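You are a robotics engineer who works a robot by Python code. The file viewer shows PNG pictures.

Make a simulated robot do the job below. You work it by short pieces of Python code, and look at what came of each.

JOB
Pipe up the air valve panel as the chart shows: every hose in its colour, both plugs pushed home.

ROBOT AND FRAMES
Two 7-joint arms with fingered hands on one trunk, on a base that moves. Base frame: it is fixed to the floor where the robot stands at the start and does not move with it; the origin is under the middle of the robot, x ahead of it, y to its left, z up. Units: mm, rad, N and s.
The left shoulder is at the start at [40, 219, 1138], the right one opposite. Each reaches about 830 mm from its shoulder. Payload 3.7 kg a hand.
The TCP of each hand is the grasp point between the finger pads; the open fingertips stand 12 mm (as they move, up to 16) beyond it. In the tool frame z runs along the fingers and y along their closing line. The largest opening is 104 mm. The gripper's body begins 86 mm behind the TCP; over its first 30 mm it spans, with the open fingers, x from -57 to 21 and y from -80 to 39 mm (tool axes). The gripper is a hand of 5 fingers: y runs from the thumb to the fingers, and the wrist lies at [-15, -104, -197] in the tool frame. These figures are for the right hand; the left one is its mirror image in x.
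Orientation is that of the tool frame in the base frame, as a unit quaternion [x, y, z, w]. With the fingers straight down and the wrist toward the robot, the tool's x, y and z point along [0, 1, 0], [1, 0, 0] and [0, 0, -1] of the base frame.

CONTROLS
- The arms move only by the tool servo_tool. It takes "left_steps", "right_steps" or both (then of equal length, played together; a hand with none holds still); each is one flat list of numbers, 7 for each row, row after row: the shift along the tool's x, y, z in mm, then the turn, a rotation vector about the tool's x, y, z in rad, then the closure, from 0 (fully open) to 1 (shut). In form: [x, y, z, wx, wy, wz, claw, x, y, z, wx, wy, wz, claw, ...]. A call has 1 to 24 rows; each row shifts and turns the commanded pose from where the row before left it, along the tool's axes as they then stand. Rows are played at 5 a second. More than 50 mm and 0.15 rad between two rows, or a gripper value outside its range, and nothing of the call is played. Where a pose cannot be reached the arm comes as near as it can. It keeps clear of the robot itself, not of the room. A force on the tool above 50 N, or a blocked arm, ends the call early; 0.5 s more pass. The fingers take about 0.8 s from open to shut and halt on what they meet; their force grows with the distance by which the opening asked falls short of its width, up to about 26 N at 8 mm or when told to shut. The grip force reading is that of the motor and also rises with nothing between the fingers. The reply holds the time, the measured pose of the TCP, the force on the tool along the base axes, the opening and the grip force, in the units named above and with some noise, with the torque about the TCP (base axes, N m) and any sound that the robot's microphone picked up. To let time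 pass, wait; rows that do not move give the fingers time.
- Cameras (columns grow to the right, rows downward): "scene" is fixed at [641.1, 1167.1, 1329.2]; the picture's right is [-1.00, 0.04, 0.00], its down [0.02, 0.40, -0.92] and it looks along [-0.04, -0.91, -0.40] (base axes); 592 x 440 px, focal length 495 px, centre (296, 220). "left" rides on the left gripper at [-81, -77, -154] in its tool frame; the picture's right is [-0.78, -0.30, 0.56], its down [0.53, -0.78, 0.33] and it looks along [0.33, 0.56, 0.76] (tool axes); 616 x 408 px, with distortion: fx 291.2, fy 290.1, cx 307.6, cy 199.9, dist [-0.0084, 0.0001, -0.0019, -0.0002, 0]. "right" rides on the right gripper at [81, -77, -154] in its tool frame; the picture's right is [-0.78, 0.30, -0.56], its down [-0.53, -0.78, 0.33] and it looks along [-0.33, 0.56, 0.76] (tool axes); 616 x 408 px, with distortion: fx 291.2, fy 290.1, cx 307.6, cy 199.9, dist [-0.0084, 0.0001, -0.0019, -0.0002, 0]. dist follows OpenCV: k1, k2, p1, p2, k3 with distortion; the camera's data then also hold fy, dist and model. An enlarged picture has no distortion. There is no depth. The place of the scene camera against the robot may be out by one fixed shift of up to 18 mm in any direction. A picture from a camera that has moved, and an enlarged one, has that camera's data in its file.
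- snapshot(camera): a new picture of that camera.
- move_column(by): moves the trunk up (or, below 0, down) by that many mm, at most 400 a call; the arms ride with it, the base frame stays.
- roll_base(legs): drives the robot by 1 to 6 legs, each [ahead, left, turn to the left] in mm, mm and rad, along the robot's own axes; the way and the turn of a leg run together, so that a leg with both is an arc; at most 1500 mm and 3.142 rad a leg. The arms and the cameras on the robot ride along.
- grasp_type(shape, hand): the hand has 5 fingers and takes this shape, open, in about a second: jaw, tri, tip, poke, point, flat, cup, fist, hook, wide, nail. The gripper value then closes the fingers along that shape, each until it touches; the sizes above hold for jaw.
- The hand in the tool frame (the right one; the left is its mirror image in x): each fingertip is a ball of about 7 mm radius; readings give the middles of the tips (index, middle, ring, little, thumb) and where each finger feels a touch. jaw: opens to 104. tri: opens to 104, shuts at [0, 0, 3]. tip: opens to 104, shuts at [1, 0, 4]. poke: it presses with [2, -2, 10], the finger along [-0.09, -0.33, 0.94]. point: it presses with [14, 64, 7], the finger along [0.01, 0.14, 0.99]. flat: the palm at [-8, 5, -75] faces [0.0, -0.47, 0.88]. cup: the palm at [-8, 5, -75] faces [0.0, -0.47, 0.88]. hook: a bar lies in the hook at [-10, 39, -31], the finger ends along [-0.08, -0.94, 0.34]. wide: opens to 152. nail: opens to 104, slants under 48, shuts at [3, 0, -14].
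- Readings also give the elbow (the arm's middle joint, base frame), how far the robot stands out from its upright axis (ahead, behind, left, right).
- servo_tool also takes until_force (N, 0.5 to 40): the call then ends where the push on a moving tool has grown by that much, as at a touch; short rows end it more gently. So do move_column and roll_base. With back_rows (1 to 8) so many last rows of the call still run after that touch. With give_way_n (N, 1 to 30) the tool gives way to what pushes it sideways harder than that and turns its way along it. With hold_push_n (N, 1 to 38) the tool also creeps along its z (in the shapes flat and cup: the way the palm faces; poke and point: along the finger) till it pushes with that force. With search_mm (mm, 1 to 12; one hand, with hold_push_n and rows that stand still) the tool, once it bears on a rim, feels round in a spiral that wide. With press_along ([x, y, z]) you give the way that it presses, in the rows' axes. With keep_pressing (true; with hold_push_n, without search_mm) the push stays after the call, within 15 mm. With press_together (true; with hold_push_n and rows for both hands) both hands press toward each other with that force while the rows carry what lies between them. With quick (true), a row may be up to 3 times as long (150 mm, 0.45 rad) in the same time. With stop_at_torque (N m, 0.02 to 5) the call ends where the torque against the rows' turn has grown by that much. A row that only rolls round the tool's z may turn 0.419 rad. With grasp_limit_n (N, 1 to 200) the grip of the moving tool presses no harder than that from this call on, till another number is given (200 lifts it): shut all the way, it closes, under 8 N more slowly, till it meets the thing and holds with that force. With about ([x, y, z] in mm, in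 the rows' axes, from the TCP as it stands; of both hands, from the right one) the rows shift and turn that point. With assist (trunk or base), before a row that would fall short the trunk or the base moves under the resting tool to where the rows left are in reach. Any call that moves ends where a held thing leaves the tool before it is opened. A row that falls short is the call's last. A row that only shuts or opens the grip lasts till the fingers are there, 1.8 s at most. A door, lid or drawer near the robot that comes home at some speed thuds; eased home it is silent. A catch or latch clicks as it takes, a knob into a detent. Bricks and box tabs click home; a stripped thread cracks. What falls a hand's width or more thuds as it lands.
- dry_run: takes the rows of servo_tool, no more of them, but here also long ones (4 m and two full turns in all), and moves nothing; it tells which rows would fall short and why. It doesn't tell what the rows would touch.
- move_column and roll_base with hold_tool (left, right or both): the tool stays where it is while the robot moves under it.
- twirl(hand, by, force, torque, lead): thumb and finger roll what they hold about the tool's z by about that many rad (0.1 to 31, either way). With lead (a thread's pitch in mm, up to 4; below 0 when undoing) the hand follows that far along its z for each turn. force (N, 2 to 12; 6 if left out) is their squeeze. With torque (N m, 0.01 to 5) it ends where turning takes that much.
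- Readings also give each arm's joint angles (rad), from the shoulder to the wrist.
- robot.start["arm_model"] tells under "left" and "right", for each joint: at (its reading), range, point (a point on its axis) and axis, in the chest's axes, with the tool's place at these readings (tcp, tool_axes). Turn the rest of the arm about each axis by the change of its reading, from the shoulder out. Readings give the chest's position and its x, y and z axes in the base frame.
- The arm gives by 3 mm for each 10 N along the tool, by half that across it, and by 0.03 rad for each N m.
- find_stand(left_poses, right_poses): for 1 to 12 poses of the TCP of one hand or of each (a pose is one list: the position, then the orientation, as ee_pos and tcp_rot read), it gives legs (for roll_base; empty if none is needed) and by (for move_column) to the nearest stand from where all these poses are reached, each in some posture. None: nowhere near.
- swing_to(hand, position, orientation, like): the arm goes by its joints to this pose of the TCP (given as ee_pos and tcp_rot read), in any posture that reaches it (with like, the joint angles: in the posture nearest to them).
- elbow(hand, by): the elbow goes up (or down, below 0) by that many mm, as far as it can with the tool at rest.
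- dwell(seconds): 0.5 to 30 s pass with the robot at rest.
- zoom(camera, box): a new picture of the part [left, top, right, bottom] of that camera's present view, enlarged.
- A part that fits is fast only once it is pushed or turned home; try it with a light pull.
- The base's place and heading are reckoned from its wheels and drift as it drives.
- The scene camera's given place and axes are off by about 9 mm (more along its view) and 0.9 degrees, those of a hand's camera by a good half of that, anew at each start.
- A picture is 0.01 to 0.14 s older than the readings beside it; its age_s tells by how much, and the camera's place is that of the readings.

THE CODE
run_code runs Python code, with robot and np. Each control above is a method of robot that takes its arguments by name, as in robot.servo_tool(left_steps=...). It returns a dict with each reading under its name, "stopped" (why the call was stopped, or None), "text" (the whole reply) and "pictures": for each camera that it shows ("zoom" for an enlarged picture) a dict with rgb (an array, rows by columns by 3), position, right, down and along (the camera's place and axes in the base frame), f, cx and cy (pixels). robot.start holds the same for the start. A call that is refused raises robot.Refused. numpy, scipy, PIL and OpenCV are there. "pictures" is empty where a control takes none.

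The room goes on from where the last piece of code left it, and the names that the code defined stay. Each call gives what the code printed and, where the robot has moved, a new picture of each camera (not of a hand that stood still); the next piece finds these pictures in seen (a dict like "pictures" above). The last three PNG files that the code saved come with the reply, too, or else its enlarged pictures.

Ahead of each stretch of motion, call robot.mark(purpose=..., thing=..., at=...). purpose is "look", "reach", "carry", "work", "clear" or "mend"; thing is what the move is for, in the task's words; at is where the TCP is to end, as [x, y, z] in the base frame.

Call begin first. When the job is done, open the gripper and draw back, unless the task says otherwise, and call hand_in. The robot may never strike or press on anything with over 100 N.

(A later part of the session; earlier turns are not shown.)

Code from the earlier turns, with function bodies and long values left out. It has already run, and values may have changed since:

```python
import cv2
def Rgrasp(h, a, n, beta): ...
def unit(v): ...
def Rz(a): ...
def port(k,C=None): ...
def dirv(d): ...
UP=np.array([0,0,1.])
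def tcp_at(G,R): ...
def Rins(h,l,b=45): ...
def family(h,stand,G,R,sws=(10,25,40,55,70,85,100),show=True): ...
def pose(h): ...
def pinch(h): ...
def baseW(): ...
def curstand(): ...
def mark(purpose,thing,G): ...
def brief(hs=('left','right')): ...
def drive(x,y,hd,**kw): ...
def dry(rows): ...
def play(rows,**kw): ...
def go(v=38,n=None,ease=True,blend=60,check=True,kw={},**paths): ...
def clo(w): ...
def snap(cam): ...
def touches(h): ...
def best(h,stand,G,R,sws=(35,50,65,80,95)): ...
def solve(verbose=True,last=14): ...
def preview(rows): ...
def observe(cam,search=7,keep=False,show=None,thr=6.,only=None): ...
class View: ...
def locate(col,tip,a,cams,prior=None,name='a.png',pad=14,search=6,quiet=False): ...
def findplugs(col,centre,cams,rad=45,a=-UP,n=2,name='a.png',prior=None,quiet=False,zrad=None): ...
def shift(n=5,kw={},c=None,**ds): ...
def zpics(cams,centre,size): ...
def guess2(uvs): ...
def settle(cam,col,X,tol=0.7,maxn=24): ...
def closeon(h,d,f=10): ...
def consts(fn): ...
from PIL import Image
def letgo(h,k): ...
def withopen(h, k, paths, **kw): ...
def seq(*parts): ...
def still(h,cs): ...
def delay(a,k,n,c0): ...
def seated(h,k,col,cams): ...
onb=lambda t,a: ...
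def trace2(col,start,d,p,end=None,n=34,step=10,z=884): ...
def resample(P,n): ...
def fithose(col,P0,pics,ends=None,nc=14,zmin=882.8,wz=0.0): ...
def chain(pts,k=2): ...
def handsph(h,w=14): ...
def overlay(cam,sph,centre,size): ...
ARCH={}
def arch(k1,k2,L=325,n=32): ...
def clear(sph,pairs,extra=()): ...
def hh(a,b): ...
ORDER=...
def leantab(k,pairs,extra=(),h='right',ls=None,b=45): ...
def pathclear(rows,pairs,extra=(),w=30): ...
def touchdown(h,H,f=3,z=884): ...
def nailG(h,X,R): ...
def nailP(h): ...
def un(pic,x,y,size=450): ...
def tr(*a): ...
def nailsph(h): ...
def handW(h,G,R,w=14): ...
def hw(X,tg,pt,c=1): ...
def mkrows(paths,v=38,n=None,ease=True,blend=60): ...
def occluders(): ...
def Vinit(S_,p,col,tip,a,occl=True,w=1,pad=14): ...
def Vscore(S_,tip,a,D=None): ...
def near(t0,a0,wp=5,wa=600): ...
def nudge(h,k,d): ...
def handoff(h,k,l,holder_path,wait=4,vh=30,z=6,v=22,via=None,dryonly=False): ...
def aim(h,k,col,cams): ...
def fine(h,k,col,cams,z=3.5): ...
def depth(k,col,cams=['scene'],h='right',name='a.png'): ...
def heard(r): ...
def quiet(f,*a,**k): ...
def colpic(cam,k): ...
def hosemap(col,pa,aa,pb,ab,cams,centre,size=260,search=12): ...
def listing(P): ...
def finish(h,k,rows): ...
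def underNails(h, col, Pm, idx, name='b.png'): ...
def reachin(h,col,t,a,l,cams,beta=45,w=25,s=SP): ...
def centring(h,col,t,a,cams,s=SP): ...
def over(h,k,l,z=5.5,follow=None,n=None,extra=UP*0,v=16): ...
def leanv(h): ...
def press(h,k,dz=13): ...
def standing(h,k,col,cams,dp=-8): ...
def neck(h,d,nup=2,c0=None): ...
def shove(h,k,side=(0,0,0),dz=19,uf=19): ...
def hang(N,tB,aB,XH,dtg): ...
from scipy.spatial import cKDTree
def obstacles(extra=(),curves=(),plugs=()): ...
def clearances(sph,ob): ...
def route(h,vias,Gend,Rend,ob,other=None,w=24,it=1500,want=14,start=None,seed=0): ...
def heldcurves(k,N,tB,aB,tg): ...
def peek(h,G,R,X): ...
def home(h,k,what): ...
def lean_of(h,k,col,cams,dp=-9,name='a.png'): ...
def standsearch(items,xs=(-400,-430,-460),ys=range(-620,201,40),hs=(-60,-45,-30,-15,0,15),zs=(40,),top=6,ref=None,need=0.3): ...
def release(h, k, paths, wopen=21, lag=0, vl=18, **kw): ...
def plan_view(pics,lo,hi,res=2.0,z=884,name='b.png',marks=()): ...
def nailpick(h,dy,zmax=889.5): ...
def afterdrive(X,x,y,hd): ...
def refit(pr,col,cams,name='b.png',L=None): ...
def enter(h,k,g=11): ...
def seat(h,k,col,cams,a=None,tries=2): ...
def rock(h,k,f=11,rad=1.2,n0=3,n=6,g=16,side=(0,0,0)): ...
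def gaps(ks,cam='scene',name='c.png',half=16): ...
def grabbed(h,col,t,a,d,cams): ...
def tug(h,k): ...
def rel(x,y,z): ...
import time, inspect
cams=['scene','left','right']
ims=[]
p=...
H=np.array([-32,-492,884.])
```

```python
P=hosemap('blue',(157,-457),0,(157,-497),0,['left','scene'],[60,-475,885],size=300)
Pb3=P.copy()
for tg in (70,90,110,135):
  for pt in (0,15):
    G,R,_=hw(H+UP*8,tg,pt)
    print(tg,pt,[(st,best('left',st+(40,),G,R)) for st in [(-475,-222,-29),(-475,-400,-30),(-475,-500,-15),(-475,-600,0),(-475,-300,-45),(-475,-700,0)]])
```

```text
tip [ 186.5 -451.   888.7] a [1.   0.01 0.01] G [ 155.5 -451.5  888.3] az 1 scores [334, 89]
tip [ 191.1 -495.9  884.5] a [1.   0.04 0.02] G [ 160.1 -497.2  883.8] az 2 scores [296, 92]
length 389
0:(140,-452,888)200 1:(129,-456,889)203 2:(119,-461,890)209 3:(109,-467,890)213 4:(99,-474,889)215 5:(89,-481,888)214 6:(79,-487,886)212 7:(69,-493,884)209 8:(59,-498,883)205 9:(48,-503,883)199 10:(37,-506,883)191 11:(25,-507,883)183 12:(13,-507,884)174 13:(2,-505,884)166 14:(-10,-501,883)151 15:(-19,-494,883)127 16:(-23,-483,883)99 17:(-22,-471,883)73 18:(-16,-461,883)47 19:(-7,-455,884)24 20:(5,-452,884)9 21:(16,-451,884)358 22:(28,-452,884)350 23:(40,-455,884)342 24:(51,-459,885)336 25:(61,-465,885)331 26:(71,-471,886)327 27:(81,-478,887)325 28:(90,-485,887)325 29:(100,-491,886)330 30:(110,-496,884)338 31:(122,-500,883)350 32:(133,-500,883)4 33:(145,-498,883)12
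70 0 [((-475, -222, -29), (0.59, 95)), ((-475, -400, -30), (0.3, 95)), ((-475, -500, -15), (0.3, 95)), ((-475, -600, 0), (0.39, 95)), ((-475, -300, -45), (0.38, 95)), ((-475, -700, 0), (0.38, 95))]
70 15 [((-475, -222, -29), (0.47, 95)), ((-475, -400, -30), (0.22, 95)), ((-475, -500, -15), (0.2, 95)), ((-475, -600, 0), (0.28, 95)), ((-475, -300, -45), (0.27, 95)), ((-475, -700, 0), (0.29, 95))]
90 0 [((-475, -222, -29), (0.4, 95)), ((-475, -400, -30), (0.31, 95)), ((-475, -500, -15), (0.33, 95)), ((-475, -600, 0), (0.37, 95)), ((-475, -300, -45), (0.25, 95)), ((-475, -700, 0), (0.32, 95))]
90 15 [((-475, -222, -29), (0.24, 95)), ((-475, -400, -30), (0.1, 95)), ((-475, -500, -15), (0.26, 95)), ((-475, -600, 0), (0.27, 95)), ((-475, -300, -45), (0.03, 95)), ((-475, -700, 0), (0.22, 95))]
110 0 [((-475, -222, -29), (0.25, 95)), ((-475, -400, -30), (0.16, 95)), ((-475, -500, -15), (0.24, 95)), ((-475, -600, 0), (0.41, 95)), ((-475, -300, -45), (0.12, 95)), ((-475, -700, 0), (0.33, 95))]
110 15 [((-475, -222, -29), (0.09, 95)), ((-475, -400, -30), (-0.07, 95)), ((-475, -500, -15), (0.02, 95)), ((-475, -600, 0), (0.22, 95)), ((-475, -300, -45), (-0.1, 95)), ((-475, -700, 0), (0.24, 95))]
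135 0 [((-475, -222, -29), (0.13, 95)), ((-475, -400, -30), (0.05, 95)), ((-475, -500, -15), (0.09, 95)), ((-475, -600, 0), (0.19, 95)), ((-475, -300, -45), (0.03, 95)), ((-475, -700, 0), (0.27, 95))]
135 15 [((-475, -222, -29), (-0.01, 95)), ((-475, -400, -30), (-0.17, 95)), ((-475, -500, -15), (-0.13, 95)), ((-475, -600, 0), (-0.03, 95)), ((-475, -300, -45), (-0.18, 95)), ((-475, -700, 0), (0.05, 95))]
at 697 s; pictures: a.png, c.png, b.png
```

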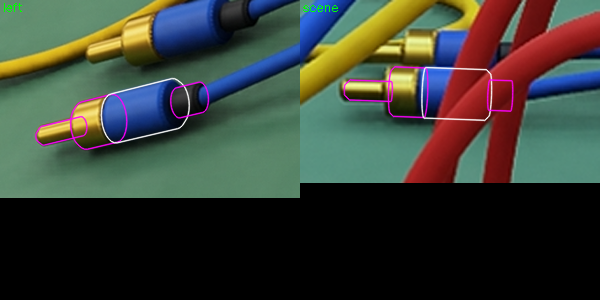

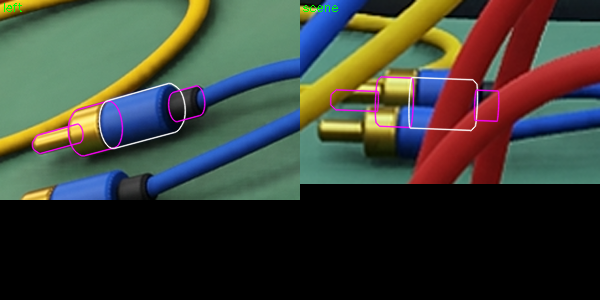

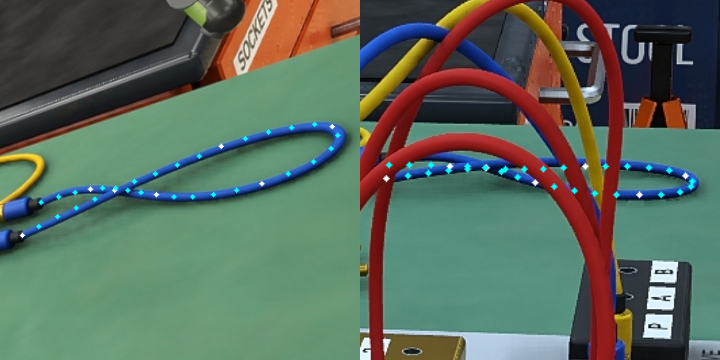

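```python
done=ORDER[:5]
def Gat(k,l,dp=-13,s=32.5): return port(k)+UP*(s+dp),Rins('right',l)
for k in ('Tpush','TA','Tpull','TB'):
    print(k,[(l,clear(handW('right',*Gat(k,l),22),done)) for l in ((240,255,270,285) if k[1]=='p' else (180,190,200,210,220,230,240))])
it=[('right',)+Gat('Tpush',257),('right',)+Gat('TA',222),('left',)+hw([200,7,1185],130,28)[:2],('left',)+hw([140,10,1170],45,28)[:2],('right',np.array([60,90,1150.]),Rins('right',230))]
o=standsearch(it,xs=(-440,-470),ys=range(-200,201,40),hs=(-30,-20,-10,0,10,20),zs=(40,),top=10,need=0.15)
```

```text
Tpush [(240, {'plug': (26, 'M2'), 'hose': (-19, 'CB'), 'panel': 5}), (255, {'plug': (40, 'M2'), 'hose': (20, 'CB'), 'panel': 1}), (270, {'plug': (46, 'Cpull'), 'hose': (48, 'CB'), 'panel': -2}), (285, {'plug': (42, 'Cpull'), 'hose': (48, 'CB'), 'panel': -3})]
TA [(180, {'plug': (2, 'TP'), 'hose': (6, 'TP'), 'panel': 14}), (190, {'plug': (6, 'TP'), 'hose': (11, 'TP'), 'panel': 14}), (200, {'plug': (10, 'TP'), 'hose': (15, 'TP'), 'panel': 14}), (210, {'plug': (12, 'TP'), 'hose': (19, 'TP'), 'panel': 14}), (220, {'plug': (15, 'TP'), 'hose': (21, 'TP'), 'panel': 14}), (230, {'plug': (16, 'CP'), 'hose': (21, 'CP'), 'panel': 14}), (240, {'plug': (4, 'CP'), 'hose': (8, 'CP'), 'panel': 14})]
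Tpull [(240, {'plug': (70, 'CB'), 'hose': (49, 'CB'), 'panel': 5}), (255, {'plug': (98, 'CB'), 'hose': (77, 'CB'), 'panel': 1}), (270, {'plug': (106, 'M2'), 'hose': (99, 'CB'), 'panel': -2}), (285, {'plug': (110, 'M2'), 'hose': (114, 'CP'), 'panel': -3})]
TB [(180, {'plug': (19, 'CP'), 'hose': (25, 'CP'), 'panel': 14}), (190, {'plug': (13, 'CP'), 'hose': (19, 'CP'), 'panel': 14}), (200, {'plug': (7, 'CP'), 'hose': (13, 'CP'), 'panel': 14}), (210, {'plug': (3, 'CP'), 'hose': (9, 'CP'), 'panel': 14}), (220, {'plug': (-1, 'CP'), 'hose': (4, 'CP'), 'panel': 14}), (230, {'plug': (-7, 'CP'), 'hose': (-4, 'CP'), 'panel': 14}), (240, {'plug': (-11, 'CP'), 'hose': (-11, 'CP'), 'panel': 14})]
   (53, -470, -40, 0, 40, [0.69, 0.15, 0.25, 0.99, 0.34])
   (183, -470, 40, -10, 40, [0.64, 0.23, 0.15, 0.86, 0.46])
at 697 s; pictures: none, as the robot has not moved
```

```python
H=(Pb3[14]+Pb3[15])/2; H[2]=884
G,R,_=hw(H+UP*8,125,0)
family('left',(-475,-222,-29,40),G,R,(50,65,80,95,110,125))
print(robot.start['arm_model']['left'] if 0 else [j['range'] for j in robot.start['arm_model']['left']['joints']] if isinstance(robot.start['arm_model']['left'],dict) and 'joints' in robot.start['arm_model']['left'] else robot.start['arm_model']['left'].keys())
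for z in (40,100,160):
    print(z,[(st,best('left',st+(z,),G,R,(65,80,95,110))) for st in [(-475,-222,-29),(-475,-300,-15),(-475,-380,0),(-475,-450,0),(-475,-520,0),(-475,-450,15),(-440,-300,0)]])
```

```text
50 True [ 1.08 -0.2  -1.11  1.03  0.27 -2.05  1.97] m -0.05 flip -0.05 [ 315.  138. 1040.]
    65 True [ 1.2  -0.15 -1.33  1.03  0.56 -2.    2.1 ] m 0.01 flip 0.01 [ 330.  150. 1068.]
    80 True [ 1.32 -0.14 -1.54  1.03  0.82 -1.91  2.22] m 0.09 flip 0.09 [ 341.  155. 1101.]
    95 True [ 1.45 -0.15 -1.75  1.03  1.07 -1.81  2.3 ] m 0.20 flip 0.20 [ 347.  152. 1135.]
    110 True [ 1.57 -0.18 -1.96  1.03  1.31 -1.68  2.35] m 0.22 flip 0.22 [ 348.  142. 1168.]
    125 True [ 1.68 -0.24 -2.17  1.03  1.53 -1.55  2.37] m 0.16 flip 0.16 [ 343.  126. 1198.]
dict_keys(['at', 'range', 'point', 'axis', 'slides', 'tcp', 'tool_axes'])
40 [((-475, -222, -29), (0.22, 110)), ((-475, -300, -15), (0.2, 95)), ((-475, -380, 0), (0.15, 95)), ((-475, -450, 0), (0.33, 110)), ((-475, -520, 0), (0.43, 110)), ((-475, -450, 15), (0.11, 80)), ((-440, -300, 0), (-0.11, 80))]
100 [((-475, -222, -29), (0.21, 95)), ((-475, -300, -15), (0.19, 80)), ((-475, -380, 0), (0.16, 65)), ((-475, -450, 0), (0.34, 95)), ((-475, -520, 0), (0.49, 110)), ((-475, -450, 15), (0.1, 65)), ((-440, -300, 0), (-0.13, 65))]
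160 [((-475, -222, -29), (0.16, 80)), ((-475, -300, -15), (0.15, 65)), ((-475, -380, 0), (0.13, 65)), ((-475, -450, 0), (0.33, 80)), ((-475, -520, 0), (0.43, 95)), ((-475, -450, 15), (0.08, 65)), ((-440, -300, 0), (-0.18, 65))]
at 697 s; pictures: none, as the robot has not moved
```

```python
def ss2(items,xs,ys,hs,zs=(50,),top=6,need=0.2,ref=None,sws=(40,60,80,95,110),wm=300):
    out=[]; b=baseW() if ref is None else ref
    for x in xs:
        for y in ys:
            for hd in hs:
                for z in zs:
                    ms=[]
                    for h,G,R in items:
                        sh=np.array([x,y,1138+z])+Rz(np.radians(hd))@np.array([40,219 if h=='left' else -219,0]); w=tcp_at(G,R)+R@np.array([15 if h=='left' else -15,-104,-197])
                        if not 200<np.linalg.norm(w-sh)<598: ms=None; break
                    if ms is None: continue
                    for h,G,R in items:
                        m=best(h,(x,y,hd,z),G,R,sws); ms.append(m)
                        if m[0]<need: break
                    mm=min(m[0] for m in ms)
                    if mm>=need: out.append((round(np.hypot(x-b[0],y-b[1])+5*abs(hd-b[2])+1.5*(x+460)-wm*mm),x,y,hd,z,[(float(a),b_) for a,b_ in ms]))
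    out.sort(); [print('  ',o) for o in out[:top]]; return out
t0=time.time()
it=[('left',)+hw(H+UP*8,125,0)[:2],('left',)+hw(np.r_[H[:2]+[60,0],1225],125,15)[:2]]
o=ss2(it,(-475,-510),range(-560,-199,40),(-40,-30,-20,-10,0),top=8)
it=[('right',)+Gat('Tpush',260),('right',)+Gat('TA',228),('left',)+hw([200,7,1185],130,20)[:2],('right',np.array([60,90,1150.]),Rins('right',235))]
o=ss2(it,(-440,-470,-500),range(-120,121,40),(-15,-7,0,7),top=8,ref=(-475,-300,-20),wm=1500)
print(time.time()-t0)
```

```text
(-114, -500, 0, -7, 50, [(0.54, 80), (0.28, 80), (0.29, 95), (0.47, 95)])
   (-99, -500, 40, -15, 50, [(0.4, 80), (0.27, 80), (0.32, 110), (0.42, 95)])
   (-70, -470, 0, -7, 50, [(0.62, 80), (0.28, 80), (0.3, 110), (0.48, 95)])
   (-45, -470, -40, 0, 50, [(0.7, 80), (0.26, 80), (0.31, 110), (0.48, 95)])
   (10, -470, -80, 7, 50, [(0.76, 80), (0.22, 80), (0.24, 95), (0.4, 95)])
   (15, -470, 80, -15, 50, [(0.59, 80), (0.39, 80), (0.25, 110), (0.57, 95)])
   (20, -470, 40, -15, 50, [(0.5, 80), (0.28, 60), (0.22, 110), (0.45, 95)])
   (60, -470, 40, -7, 50, [(0.72, 80), (0.32, 80), (0.22, 95), (0.59, 95)])
4.08155369758606
at 697 s; pictures: none, as the robot has not moved
```

```python
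SW=(40,60,80,95,110)
for st in [(-475,-240,-29,50),(-475,-300,-25,50),(-490,-400,-15,50),(-490,-480,0,50)]:
    print(st,'pick',best('left',st,*hw(H+UP*8,125,0)[:2],SW))
    for dxy in ([0,0],[70,0],[70,60]):
        print('   ',dxy,[(tg,pt,best('left',st,*hw(np.r_[H[:2]+dxy,1225],tg,pt)[:2],SW)) for tg in (100,125) for pt in (15,35)])
st=(-470,-20,-4,50)
for pt in (0,10,20,30,40): print(pt,[(tg,best('left',st,*hw([200,7,1185],tg,pt)[:2],SW)) for tg in (110,120,130,140)])
```

```text
(-475, -240, -29, 50) pick (0.28, 110)
    [0, 0] [(100, 15, (0.03, 110)), (100, 35, (-0.12, 110)), (125, 15, (-0.2, 110)), (125, 35, (-0.32, 40))]
    [70, 0] [(100, 15, (0.18, 110)), (100, 35, (0.06, 110)), (125, 15, (-0.04, 110)), (125, 35, (-0.13, 110))]
    [70, 60] [(100, 15, (0.15, 110)), (100, 35, (0.0, 110)), (125, 15, (-0.12, 110)), (125, 35, (-0.26, 110))]
(-475, -300, -25, 50) pick (0.33, 110)
    [0, 0] [(100, 15, (0.03, 110)), (100, 35, (-0.15, 110)), (125, 15, (-0.22, 110)), (125, 35, (-0.38, 40))]
    [70, 0] [(100, 15, (0.18, 110)), (100, 35, (0.04, 110)), (125, 15, (-0.08, 110)), (125, 35, (-0.21, 110))]
    [70, 60] [(100, 15, (0.18, 110)), (100, 35, (0.01, 110)), (125, 15, (-0.11, 110)), (125, 35, (-0.28, 110))]
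(-490, -400, -15, 50) pick (0.38, 110)
    [0, 0] [(100, 15, (0.13, 110)), (100, 35, (-0.05, 110)), (125, 15, (-0.16, 110)), (125, 35, (-0.35, 110))]
    [70, 0] [(100, 15, (0.29, 110)), (100, 35, (0.15, 110)), (125, 15, (-0.01, 110)), (125, 35, (-0.16, 110))]
    [70, 60] [(100, 15, (0.33, 110)), (100, 35, (0.18, 110)), (125, 15, (-0.01, 110)), (125, 35, (-0.18, 110))]
(-490, -480, 0, 50) pick (0.41, 110)
    [0, 0] [(100, 15, (0.29, 110)), (100, 35, (0.14, 110)), (125, 15, (-0.04, 110)), (125, 35, (-0.22, 110))]
    [70, 0] [(100, 15, (0.45, 110)), (100, 35, (0.34, 110)), (125, 15, (0.11, 110)), (125, 35, (-0.03, 110))]
    [70, 60] [(100, 15, (0.5, 110)), (100, 35, (0.4, 110)), (125, 15, (0.14, 110)), (125, 35, (-0.01, 110))]
0 [(110, (0.47, 95)), (120, (0.39, 95)), (130, (0.27, 95)), (140, (-1, 0))]
10 [(110, (0.54, 110)), (120, (0.45, 110)), (130, (0.33, 110)), (140, (0.16, 95))]
20 [(110, (0.58, 110)), (120, (0.44, 110)), (130, (0.34, 110)), (140, (0.21, 110))]
30 [(110, (0.54, 110)), (120, (0.39, 110)), (130, (0.28, 110)), (140, (0.21, 110))]
40 [(110, (0.48, 110)), (120, (0.33, 110)), (130, (0.23, 110)), (140, (0.17, 110))]
at 697 s; pictures: none, as the robot has not moved
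```

```python
def driveclear(x,y,hd,pairs,n=12):
    b=baseW(); out={}
    for h in ('left','right'):
        s0=handW(h,pinch(h),pose(h)[1],30); cs=[]
        for u in np.linspace(0,1,n):
            s=s0.copy(); s[:,:3]=np.array([b[0]+(x-b[0])*u,b[1]+(y-b[1])*u,0])+(s0[:,:3]-[b[0],b[1],0])@Rz(np.radians((hd-b[2])*u)).T; cs.append(clear(s,pairs))
        out[h]=[(k,min(c[k] for c in cs)) for k in cs[0]]; out[h].append(afterdrive(pinch(h),x,y,hd).round())
    return out
o=driveclear(-475,-280,-26,done); print(o)
if o['left'][1][1][0]>10:
    mark('reach','blue hose TA-Tpush',hw(H+UP*8,125,0)[0]); r=drive(-475,-280,-26); print(r['stopped']); brief()
```

```text
{'left': [('plug', (149, 'CB')), ('hose', (59, 'CP')), ('panel', 204), array([   5., -336., 1137.])], 'right': [('plug', (278, 'CB')), ('hose', (280, 'CB')), ('panel', 164), array([-229., -661., 1051.])]}
base [-472.23 -268.89  -28.04]
None
left G [   2.  -342.9 1137.2] F [ 0.2 -0.2 -0.1] w 20.4 gf 0.2 elb [ -98.  114. 1178.] q [ 1.39  1.27 -1.08  2.19  1.55 -0.74  0.17]
right G [-242.9 -660.7 1051. ] F [-0.1 -0.2  0.1] w 32.0 gf 0.1 elb [-696. -759. 1211.] q [ 0.88  1.68 -0.95  2.25  1.9  -0.53  0.63]
at 699 s; pictures: scene, right, left
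```

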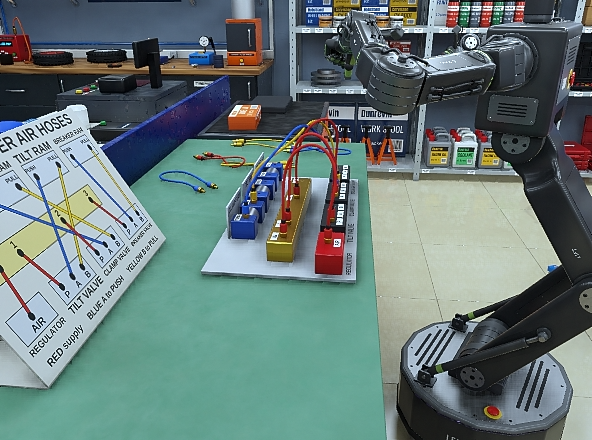

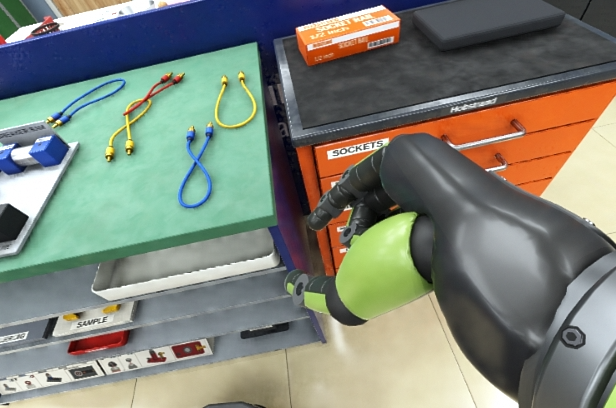

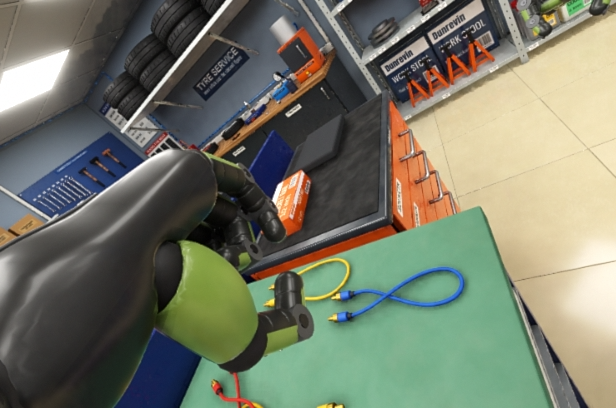

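```python
P=hosemap('blue',(157,-453),0,(160,-497),0,['right','left'],[60,-475,885],size=300); Pb3=P.copy()
Pk=resample(P,331)[0]; T_=np.gradient(Pk,axis=0); 
for i in range(130,160,3): print(i,Pk[i].round(1),'%.0f'%(np.degrees(np.arctan2(T_[i,1],T_[i,0]))%360))
```

```text
tip [ 185.9 -462.6  887.3] a [ 1.   -0.03  0.02] G [ 155.  -461.7  886.8] az 358 scores [330, 415]
tip [ 185.3 -500.6  887.1] a [ 1.   -0.03  0.01] G [ 154.3 -499.8  886.6] az 359 scores [332, 406]
length 380
0:(140,-461,887)179 1:(128,-461,888)184 2:(117,-463,889)193 3:(106,-466,890)201 4:(96,-471,890)206 5:(85,-476,890)209 6:(76,-482,889)211 7:(66,-488,888)210 8:(56,-494,887)208 9:(45,-499,886)204 10:(35,-503,885)200 11:(24,-506,884)193 12:(13,-508,884)185 13:(1,-508,883)174 14:(-10,-506,883)159 15:(-20,-500,883)135 16:(-26,-490,883)107 17:(-26,-479,883)80 18:(-22,-469,883)52 19:(-13,-462,883)28 20:(-2,-458,883)12 21:(10,-457,883)360 22:(21,-458,883)350 23:(32,-461,883)343 24:(43,-465,883)339 25:(54,-469,884)335 26:(64,-474,885)333 27:(74,-480,886)333 28:(84,-485,887)334 29:(95,-490,889)337 30:(105,-494,889)341 31:(116,-497,889)347 32:(128,-499,888)354 33:(139,-499,887)357
130 [   1.2 -508.5  883. ] 175
133 [  -2.2 -508.1  882.9] 172
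136 [  -5.6 -507.4  882.8] 167
139 [  -8.9 -506.6  882.8] 163
142 [ -12.2 -505.4  882.8] 157
145 [ -15.3 -503.8  882.7] 150
148 [ -18.2 -501.9  882.7] 142
151 [ -20.8 -499.6  882.7] 132
154 [ -22.9 -496.8  882.7] 123
157 [ -24.5 -493.7  882.7] 114
at 699 s; pictures: a.png, c.png, b.png
```

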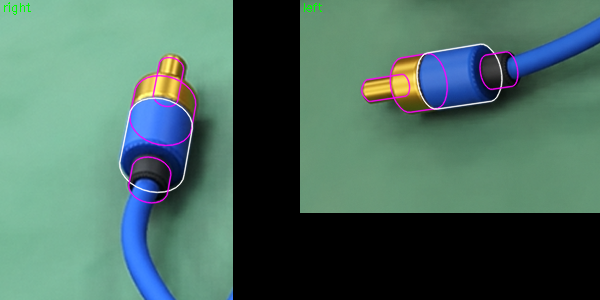

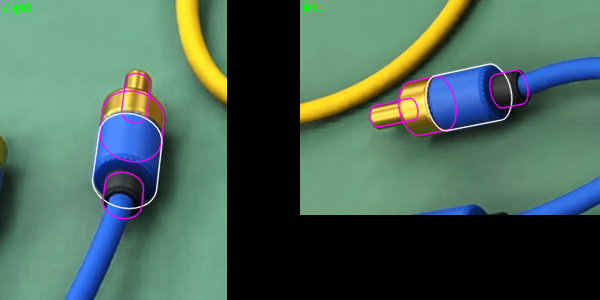

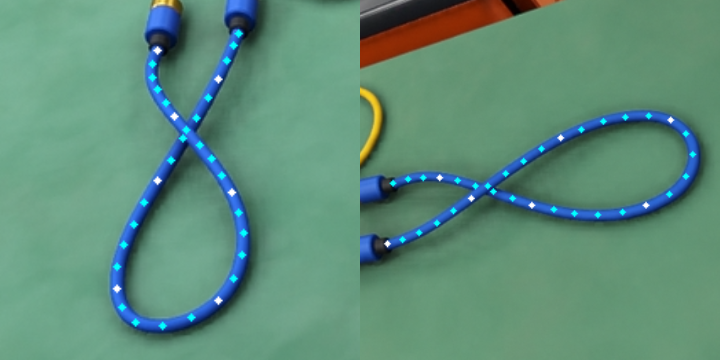

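```python
i=137; H=Pk[i].copy(); H[2]=884; print(H)
for tg in (140,150,160):
    path=[hw(H+[5,10,130],tg-12,0,clo(17)),hw(H+UP*24,tg,0,clo(17))]
    rows=mkrows({'left':path},v=42)
    full=mkrows({'left':path+[hw(H+UP*6,tg,0),hw([40,-505,1040],tg-20,0),hw([135,-520,1170],110,10),hw([140,-520,1230],104,20)]},v=42)
    print(tg,len(rows['left']),best('left',curstand(),*hw(H+UP*8,tg,0)[:2],SW),dry(rows),'|',dry(full))
```

```text
[  -6.71 -507.18  884.  ]
140 21 (0.25, 110) every row is in reach | every row is in reach
150 22 (0.19, 110) every row is in reach | every row is in reach
160 23 (0.14, 110) every row is in reach | every row is in reach
at 699 s; pictures: scene
```

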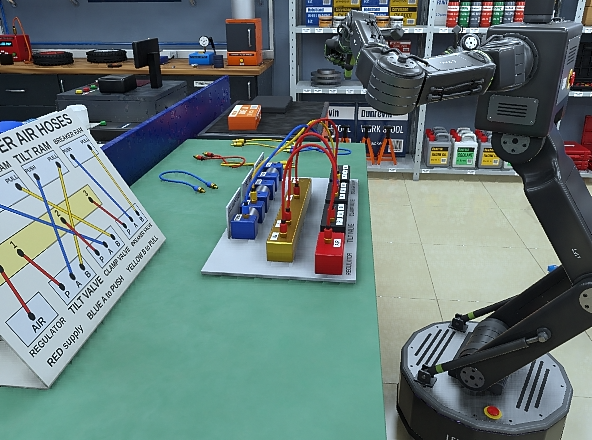

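```python
tg=155
rows=mkrows({'left':[hw(H+[5,10,130],tg-15,0,clo(17)),hw(H+UP*24,tg,0,clo(17))]},v=42)
pv=preview(rows)['left']; print(min(hh(handW('left',*a),handW('right',pinch('right'),pose('right')[1],32)) for a in pv), dry(rows))
r=play(rows); print(r['stopped']); brief(['left'])
o=underNails('left','blue',Pb3,14)
```

```text
125 every row is in reach
None
left joints allow a turn about the tool's z of: [2.443, -0.524]
left G [  -9.3 -504.3  891.3] F [-0.3 -0.1  0.1] w 17.6 gf 0.0 elb [ -95. -304. 1157.] q [ 1.47 -0.15 -1.78  0.89  1.32 -1.93  2.66]
nail [  -6.6 -505.6  908.8] offsets (along, across, width) [(-16, 5.1, 7.6), (-8, 0.4, 6.8), (0, -2.6, 6.2), (8, -2.2, 2.6)]
at 705 s; pictures: scene, left, b.png
```

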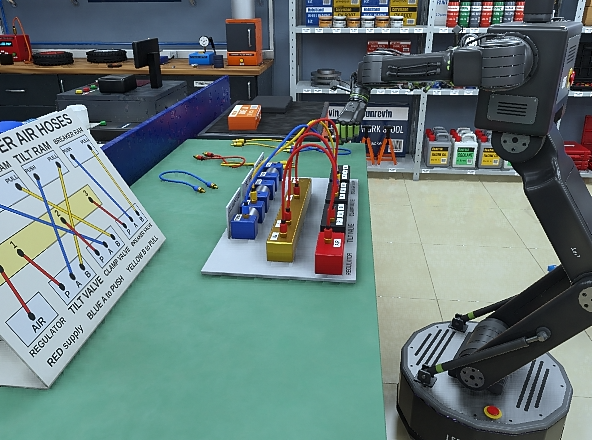

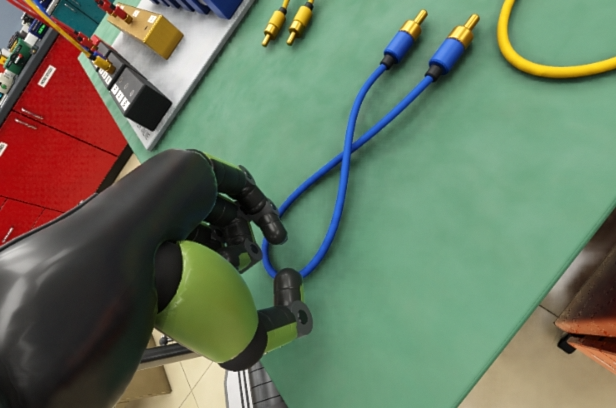

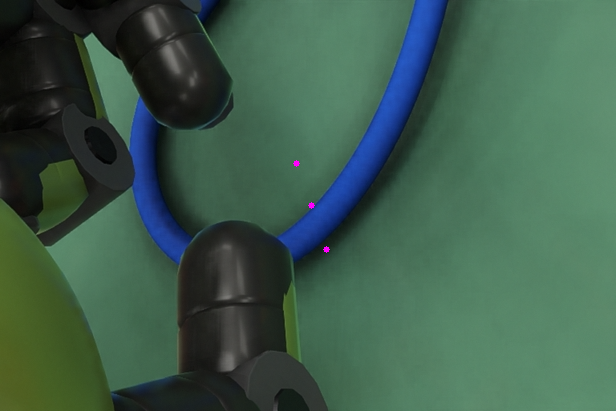

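```python
ok=nailpick('left',-2.2)
p=zpics(['left'],nailP('left'),70)[0]; p2=zpics(['right'],nailP('left'),90)[0]; Image.fromarray(np.vstack([p['rgb'],cv2.resize(p2['rgb'],p['rgb'].shape[1::-1])])).save('b.png')
```

```text
down True [  -6.1 -511.9  886.8] [-0.4 -0.1  1.5] left_touch: [[-7.3, 12.2, -7.2], -, -, -, -]
left joints allow a turn about the tool's z of: [2.443, -0.349]
left G [  -8.6 -510.3  869.1] F [-1.   1.   2.3] w 0.0 gf 5.4 elb [-105. -311. 1136.] q [ 1.41 -0.2  -1.75  0.8   1.24 -1.92  2.62]
['left_fingertips: [[-4.7, 3.2, -14.4], [8.7, -3.1, -56.4], [25.1, -5.3, -63.8], [37.1, -5.9, -69.3], [-3.4, -12.2, -14.9]]', 'left_touch: [[-8.0, 6.1, -7.2], -, -, -, -]']
at 709 s; pictures: scene, left, b.png
```

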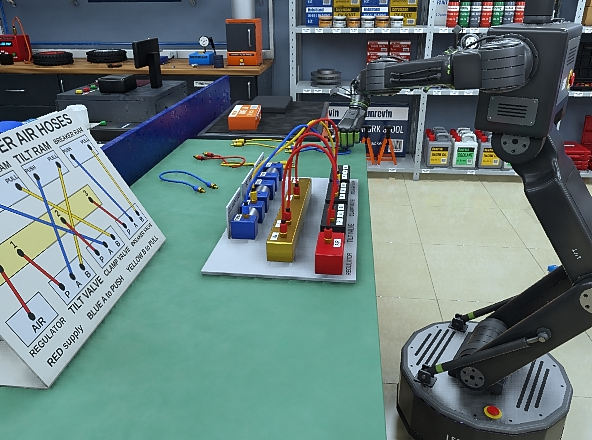

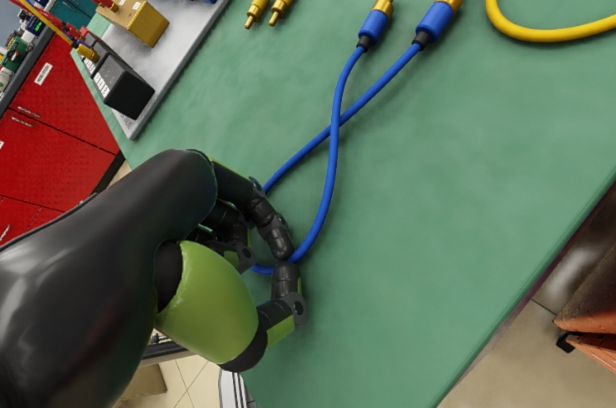

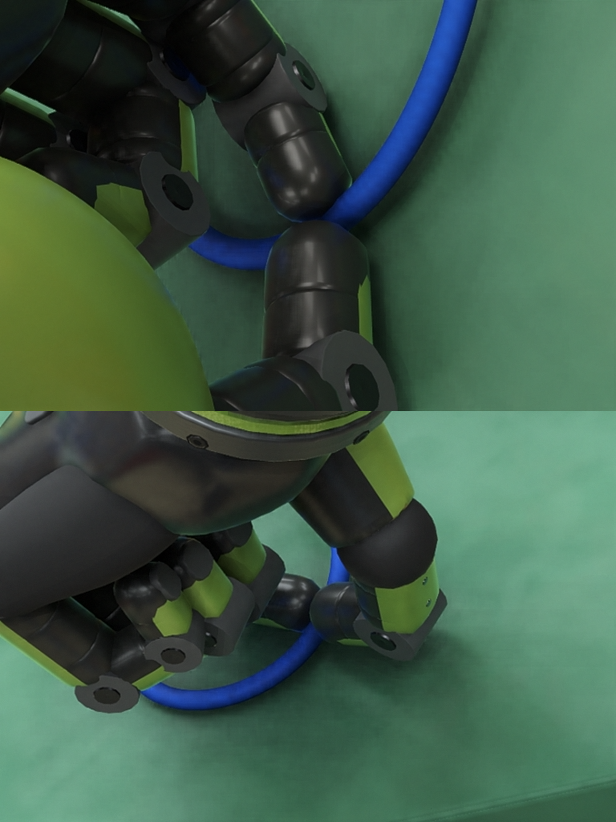

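```python
mark('carry','blue hose TA-Tpush',hw([140,-520,1230],104,20)[0])
r=shift(3,left=UP*26); print(r['stopped']); brief(['left']); print(touches('left'))
p=zpics(['left'],nailP('left'),70)[0]; p2=zpics(['right'],nailP('left'),90)[0]; Image.fromarray(np.vstack([p['rgb'],cv2.resize(p2['rgb'],p['rgb'].shape[1::-1])])).save('b.png')
```

```text
None
left joints allow a turn about the tool's z of: [2.443, -0.349]
left G [  -7.7 -509.   892.9] F [-0.6 -0.4  0.3] w 0.0 gf 5.2 elb [ -99. -308. 1150.] q [ 1.45 -0.17 -1.72  0.85  1.25 -1.96  2.63]
['left_fingertips: [[-4.7, 3.2, -14.4], [8.7, -3.1, -56.4], [24.9, -5.4, -63.8], [37.1, -5.9, -69.3], [-3.4, -12.2, -14.9]]']
at 711 s; pictures: scene, left, b.png
```

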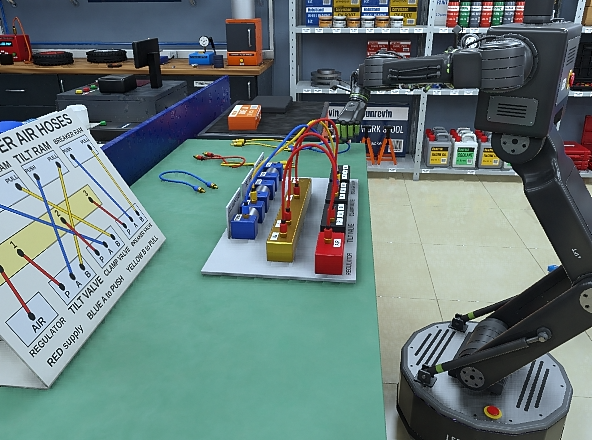

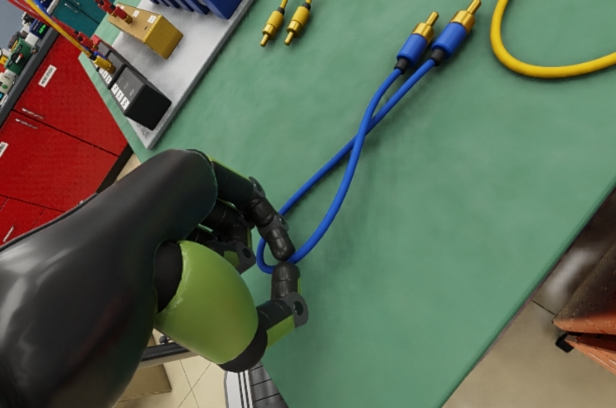

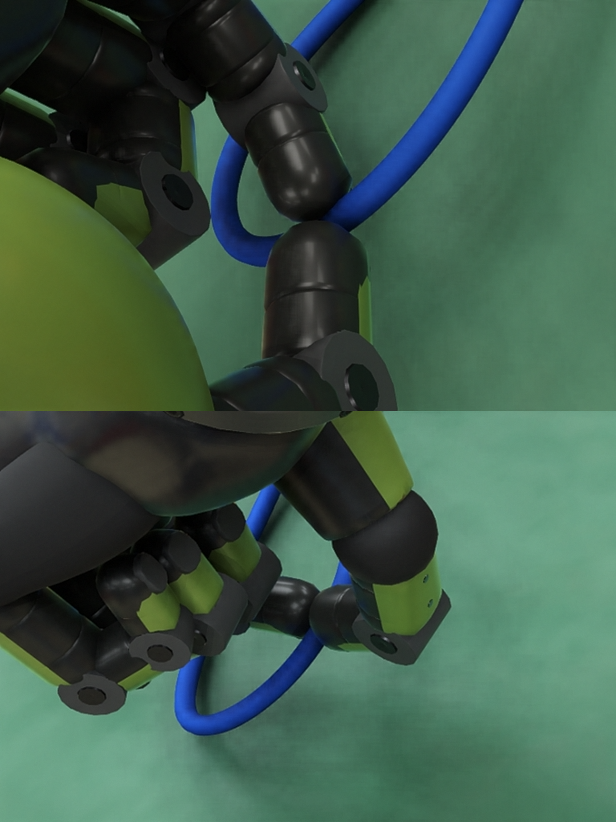

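```python
r=go(left=[hw([55,-497,1005],140,3),hw([128,-486,1075],122,10),hw([138,-488,1150],112,15),hw([138,-505,1236],104,20)],v=26,ease=4.5); print(r['stopped'])
```

```text
left joints allow a turn about the tool's z of: [2.094, -0.349]
left G [ 144.5 -501.8 1218.5] F [-0.6  0.7 -0.5] w 0.0 gf 4.2 elb [ -86. -239. 1328.] q [ 2.04  0.04 -1.77  0.96  1.05 -1.7   1.51]
None
at 719 s; pictures: scene, left
```

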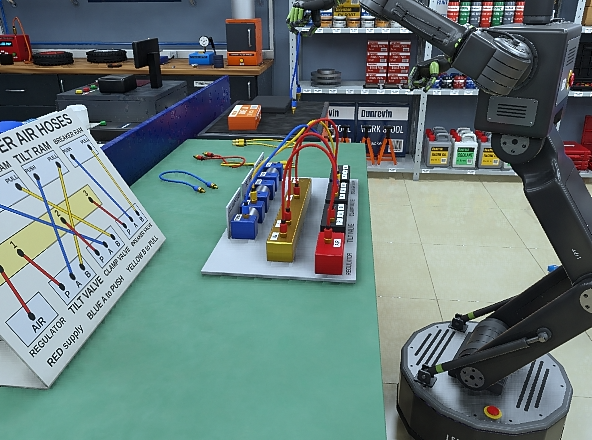

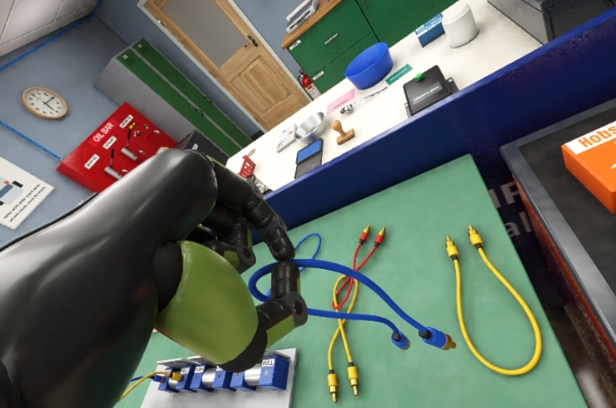

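```python
N=nailP('left'); print(N)
o=findplugs('blue',N-UP*172,['scene','left','right'],rad=70,zrad=60)
Image.fromarray(snap('right')['rgb']).save('c.png')
```

```text
[ 139.54 -506.12 1234.98]
G [ 145.9 -541.8 1069.8] tip [ 147.3 -549.5 1039.9] a [ 0.05 -0.25 -0.97] scores [381, 76, 210] coarse 3.82
G [ 121.2 -492.6 1031.8] tip [ 117.9 -488.8 1001.2] a [-0.11  0.12 -0.99] scores [369, -173, 489] coarse 2.94
at 726 s; pictures: a.png, c.png
```

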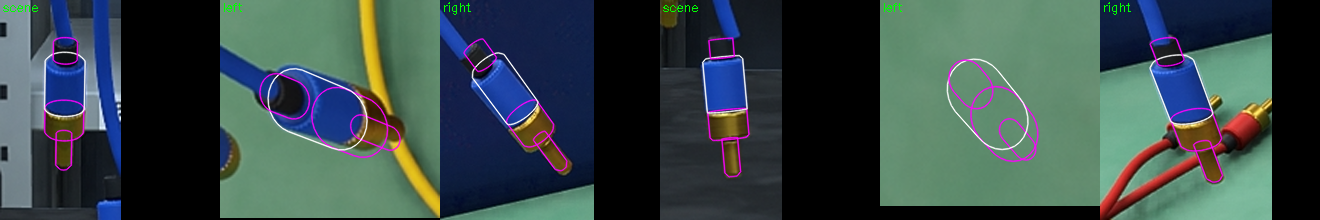

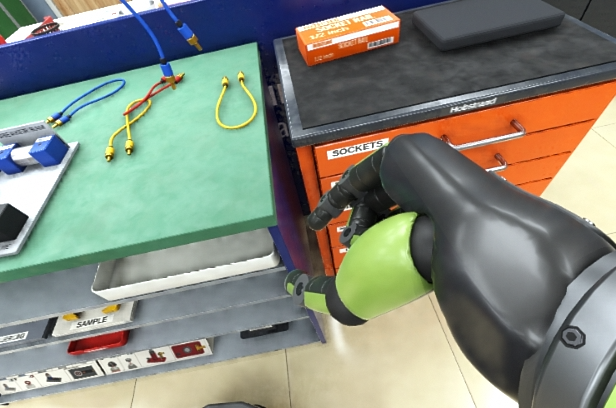

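```python
tgt=(-470,-20,-4)
for X in (N,o[0][0],o[1][0]): print(afterdrive(X,*tgt).round())
print(driveclear(*tgt,done))
Ne=afterdrive(N,*tgt)
mark('carry','blue hose TA-Tpush',afterdrive(pinch('left'),*tgt)); r=drive(*tgt,until_force=25); print(r['stopped']); brief()
observe('right',12,True); observe('left',12,True); solve()
```

```text
[ 185.   13. 1235.]
[ 210.  -24. 1040.]
[ 159.   20. 1001.]
{'left': [('plug', (252, 'Cpull')), ('hose', (170, 'CB')), ('panel', 267), array([ 188.,   19., 1219.])], 'right': [('plug', (258, 'CB')), ('hose', (260, 'CB')), ('panel', 153), array([-101., -285., 1051.])]}
base [-470.02  -33.94   -3.69]
None
left G [ 188.6   18.6 1219.2] F [-0.7 -0.9 -0.8] w 0.0 gf 5.1 elb [-135.  160. 1328.] q [ 2.04  0.03 -1.77  0.96  1.05 -1.7   1.51]
right G [ -99.1 -289.8 1050.6] F [ 0.2  0.  -0.5] w 32.0 gf 0.1 elb [-468. -569. 1211.] q [ 0.89  1.68 -0.95  2.25  1.9  -0.54  0.64]
right ports 10 offset [ 5.38 -4.85] spread [0.8  0.74]
left ports 1 offset [ 8.1  -6.42] spread [0. 0.]
left [ 6.59 -3.92  3.48 -0.46 -0.73 -0.13] +- [0.48 0.45 0.5 ]
right [-3.57  4.09 -0.39 -0.28 -0.56 -0.15] +- [0.33 0.35 0.5 ]
scene [11.11  4.24 10.85  0.07  1.02  0.1 ] +- [1.61 0.62 1.4 ]
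scale 0.9878 zp 931.1 +- 0.4 stand [-499.86 -186.06    8.97] cost 54.7
(89, 'right', 3, 0.4, array([ 0.2 ,  0.25,  0.05, -0.26,  0.22,  1.24]))
(90, 'right', 10, 0.5, array([ 0.04, -0.58, -0.05, -1.15, -0.57, -0.34]))
(91, 'right', 10, 0.3, array([-0.  ,  0.  , -0.41,  0.93, -0.42, -0.  ]))
at 733 s; pictures: scene, right, left, z.png
```

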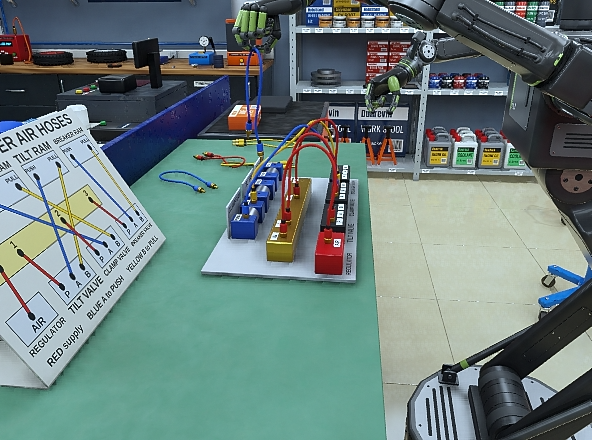

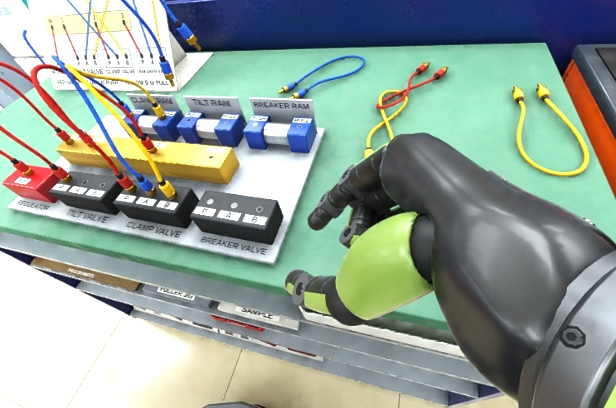

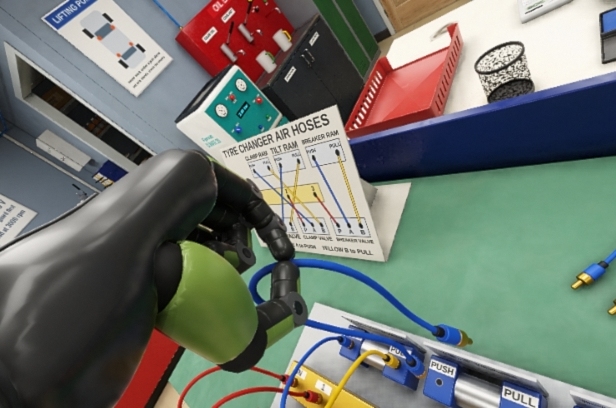

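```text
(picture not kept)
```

```python
observe('right',7,True); solve(False) if 0 else None
N=nailP('left'); print(N,baseW())
settle('scene','blue',N+[-25,8,-203])
o=findplugs('blue',N-UP*182,cams,rad=60,zrad=45)
```

```text
right ports 10 offset [0.78 0.94] spread [0.23 0.4 ]
[ 180.85   19.25 1235.67] [-474.7   -31.76   -3.3 ]
settle [0.9 2.2 0.6 1.3 0.2 0.6]
G [ 169.6   24.8 1033. ] tip [ 167.4   27.4 1002.2] a [-0.07  0.08 -0.99] scores [481, 46, 530] coarse 4.10
G [ 197.1  -12.5 1070.3] tip [ 202.7  -20.8 1041. ] a [ 0.18 -0.27 -0.95] scores [371, -12, 430] coarse 3.92
at 742 s; pictures: scene, z.png, a.png
```

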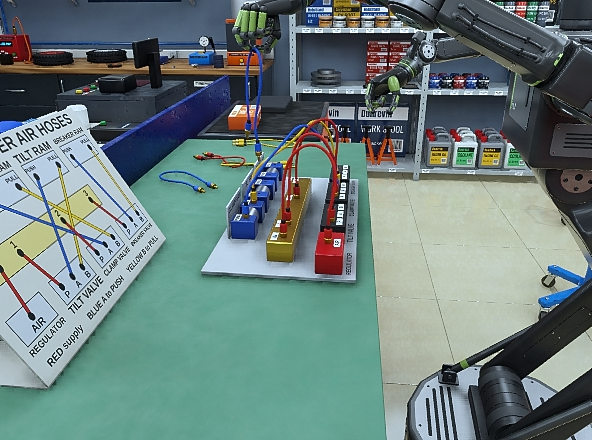

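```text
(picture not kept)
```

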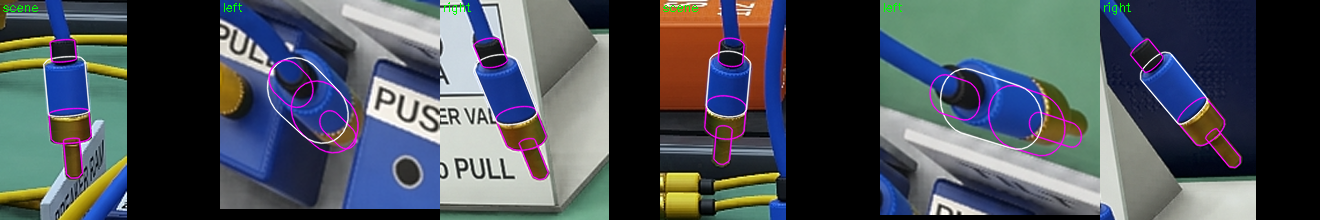

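```python
(tA,aA,_),(tB,aB,_)=sorted(o,key=lambda x:x[0][2])
def shortside(N,tB,aB): 
    top=tB-aB*46; e=unit((top-N)*[1,1,0]); return np.array([N,N+e*14-UP*22,top-aB*45,top])
def clr(h,G,R,ob,w=25): return [round(float(x)) for x in clearances(handW(h,G,R,w),ob)]
def selfob(N,tB,aB): return cKDTree(resample(shortside(N,tB,aB),30)[0]),cKDTree(np.array([tB-aB*s for s in (2,10,18,26,34,40)]))
ob=obstacles(); so=selfob(N,tB,aB)
for l in (200,210,220,230,240,250,260,270):
    R=Rgrasp('right',aA,dirv(l),np.radians(45)); G=tA-aA*32.5
    print(l,'short',clr('right',G,R,so)[:2],clr('right',G+dirv(l)*38,R,so)[:2],'arch',[clr('right',G+d,R,ob)[0] for d in ([0,0,0],[0,-50,0],[20,-90,0],[40,-20,0])],best('right',curstand(),G,R,SW))
```

```text
200 short [30, 19] [62, 51] arch [3, 27, 53, 27] (0.25, 95)
210 short [25, 13] [57, 44] arch [13, 39, 68, 33] (0.36, 80)
220 short [21, 7] [51, 37] arch [21, 54, 86, 44] (0.46, 80)
230 short [17, 0] [46, 28] arch [35, 70, 105, 60] (0.55, 95)
240 short [12, -7] [40, 20] arch [50, 80, 119, 79] (0.62, 95)
250 short [7, -11] [36, 11] arch [59, 91, 128, 90] (0.66, 95)
260 short [4, -7] [32, 1] arch [62, 100, 138, 92] (0.69, 95)
270 short [5, -10] [30, -8] arch [65, 103, 145, 95] (0.68, 95)
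at 742 s; pictures: none, as the robot has not moved
```

```python
l=216; R=Rgrasp('right',aA,dirv(l),np.radians(45)); G=tA-aA*32.5
ob=obstacles(curves=[shortside(N,tB,aB)],plugs=[(tB,aB)])
for dl,db in [(216,38),(230,38),(245,36),(216,30),(235,30)]:
    Gw=G+dirv(dl)*db; print(dl,db,clr('right',Gw,R,obstacles()),clr('right',Gw,R,so),clr('right',Gw,R,selfob(N,tA,aA)),best('right',curstand(),Gw,R,SW))
Gw=G+dirv(228)*34
rows=mkrows({'right':[(Gw+[-20,-110,8],Rins('right',232),clo(26)),(Gw,R,clo(25))]},v=32)
print(len(rows['right']),dry(rows),pathclear(rows,done,w=25), min(hh(handW('right',*a),handW('left',pinch('left'),pose('left')[1])) for a in preview(rows)['right']))
print(min(clr('right',*a,so)[1] for a in preview(rows)['right']),min(clr('right',*a,selfob(N,tA,aA))[1] for a in preview(rows)['right']))
```

```text
216 38 [17, 88, 83] [53, 40, 83] [35, 28, 83] (0.47, 80)
230 38 [26, 94, 80] [52, 34, 80] [31, 25, 80] (0.49, 80)
245 36 [34, 100, 75] [48, 26, 75] [25, 19, 75] (0.52, 80)
216 30 [19, 89, 79] [47, 33, 79] [28, 21, 79] (0.49, 80)
235 30 [29, 96, 76] [45, 27, 76] [23, 16, 76] (0.51, 80)
15 every row is in reach {'right': [('plug', ((76, 'M2'), 14)), ('hose', ((25, 'CB'), 14)), ('panel', (79, 14))]} 54
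32 22
at 742 s; pictures: scene
```

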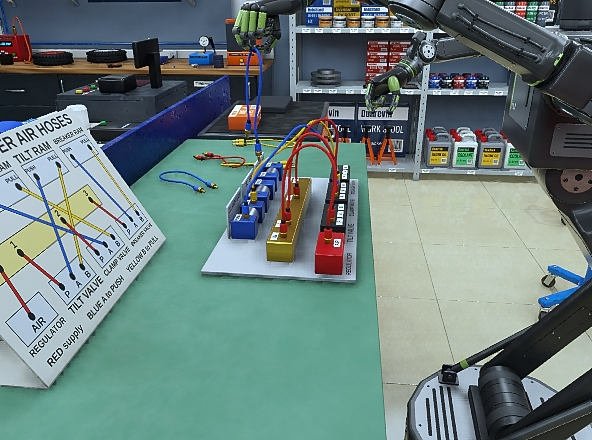

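```python
mark('reach','plug of blue hose for Tpush',G); r=play(rows); print(r['stopped']); brief()
tA,aA=locate('blue',tA,aA,['scene','right'],search=5,name='b.png',prior=near(tA,aA,0.1,100))
tA2,aA2=locate('blue',tA,aA,['scene','right'],search=3,name='c.png',prior=near(tA,aA,0.1,100))
```

```text
None
right joints allow a turn about the tool's z of: [1.222, -4.538]
left G [ 182.7   28.1 1218.6] F [-0.3  0.4 -1.1] w 0.0 gf 5.1 elb [-140.  164. 1331.] q [ 2.04  0.03 -1.77  0.97  1.05 -1.71  1.51]
right G [ 148.4    2.9 1034.1] F [-0.1  1.3 -0.1] w 23.0 gf 0.0 elb [-150. -263. 1082.] q [ 1.2   0.05 -1.11  1.47  0.27 -1.63  2.25]
tip [ 168.6   27.5 1000.9] a [-0.06  0.09 -0.99] G [ 170.4   24.6 1031.7] az 122 scores [485, 353]
tip [ 167.8   28.3 1001.7] a [-0.06  0.09 -0.99] G [ 169.7   25.4 1032.5] az 124 scores [496, 379]
at 747 s; pictures: scene, right, b.png, c.png
```

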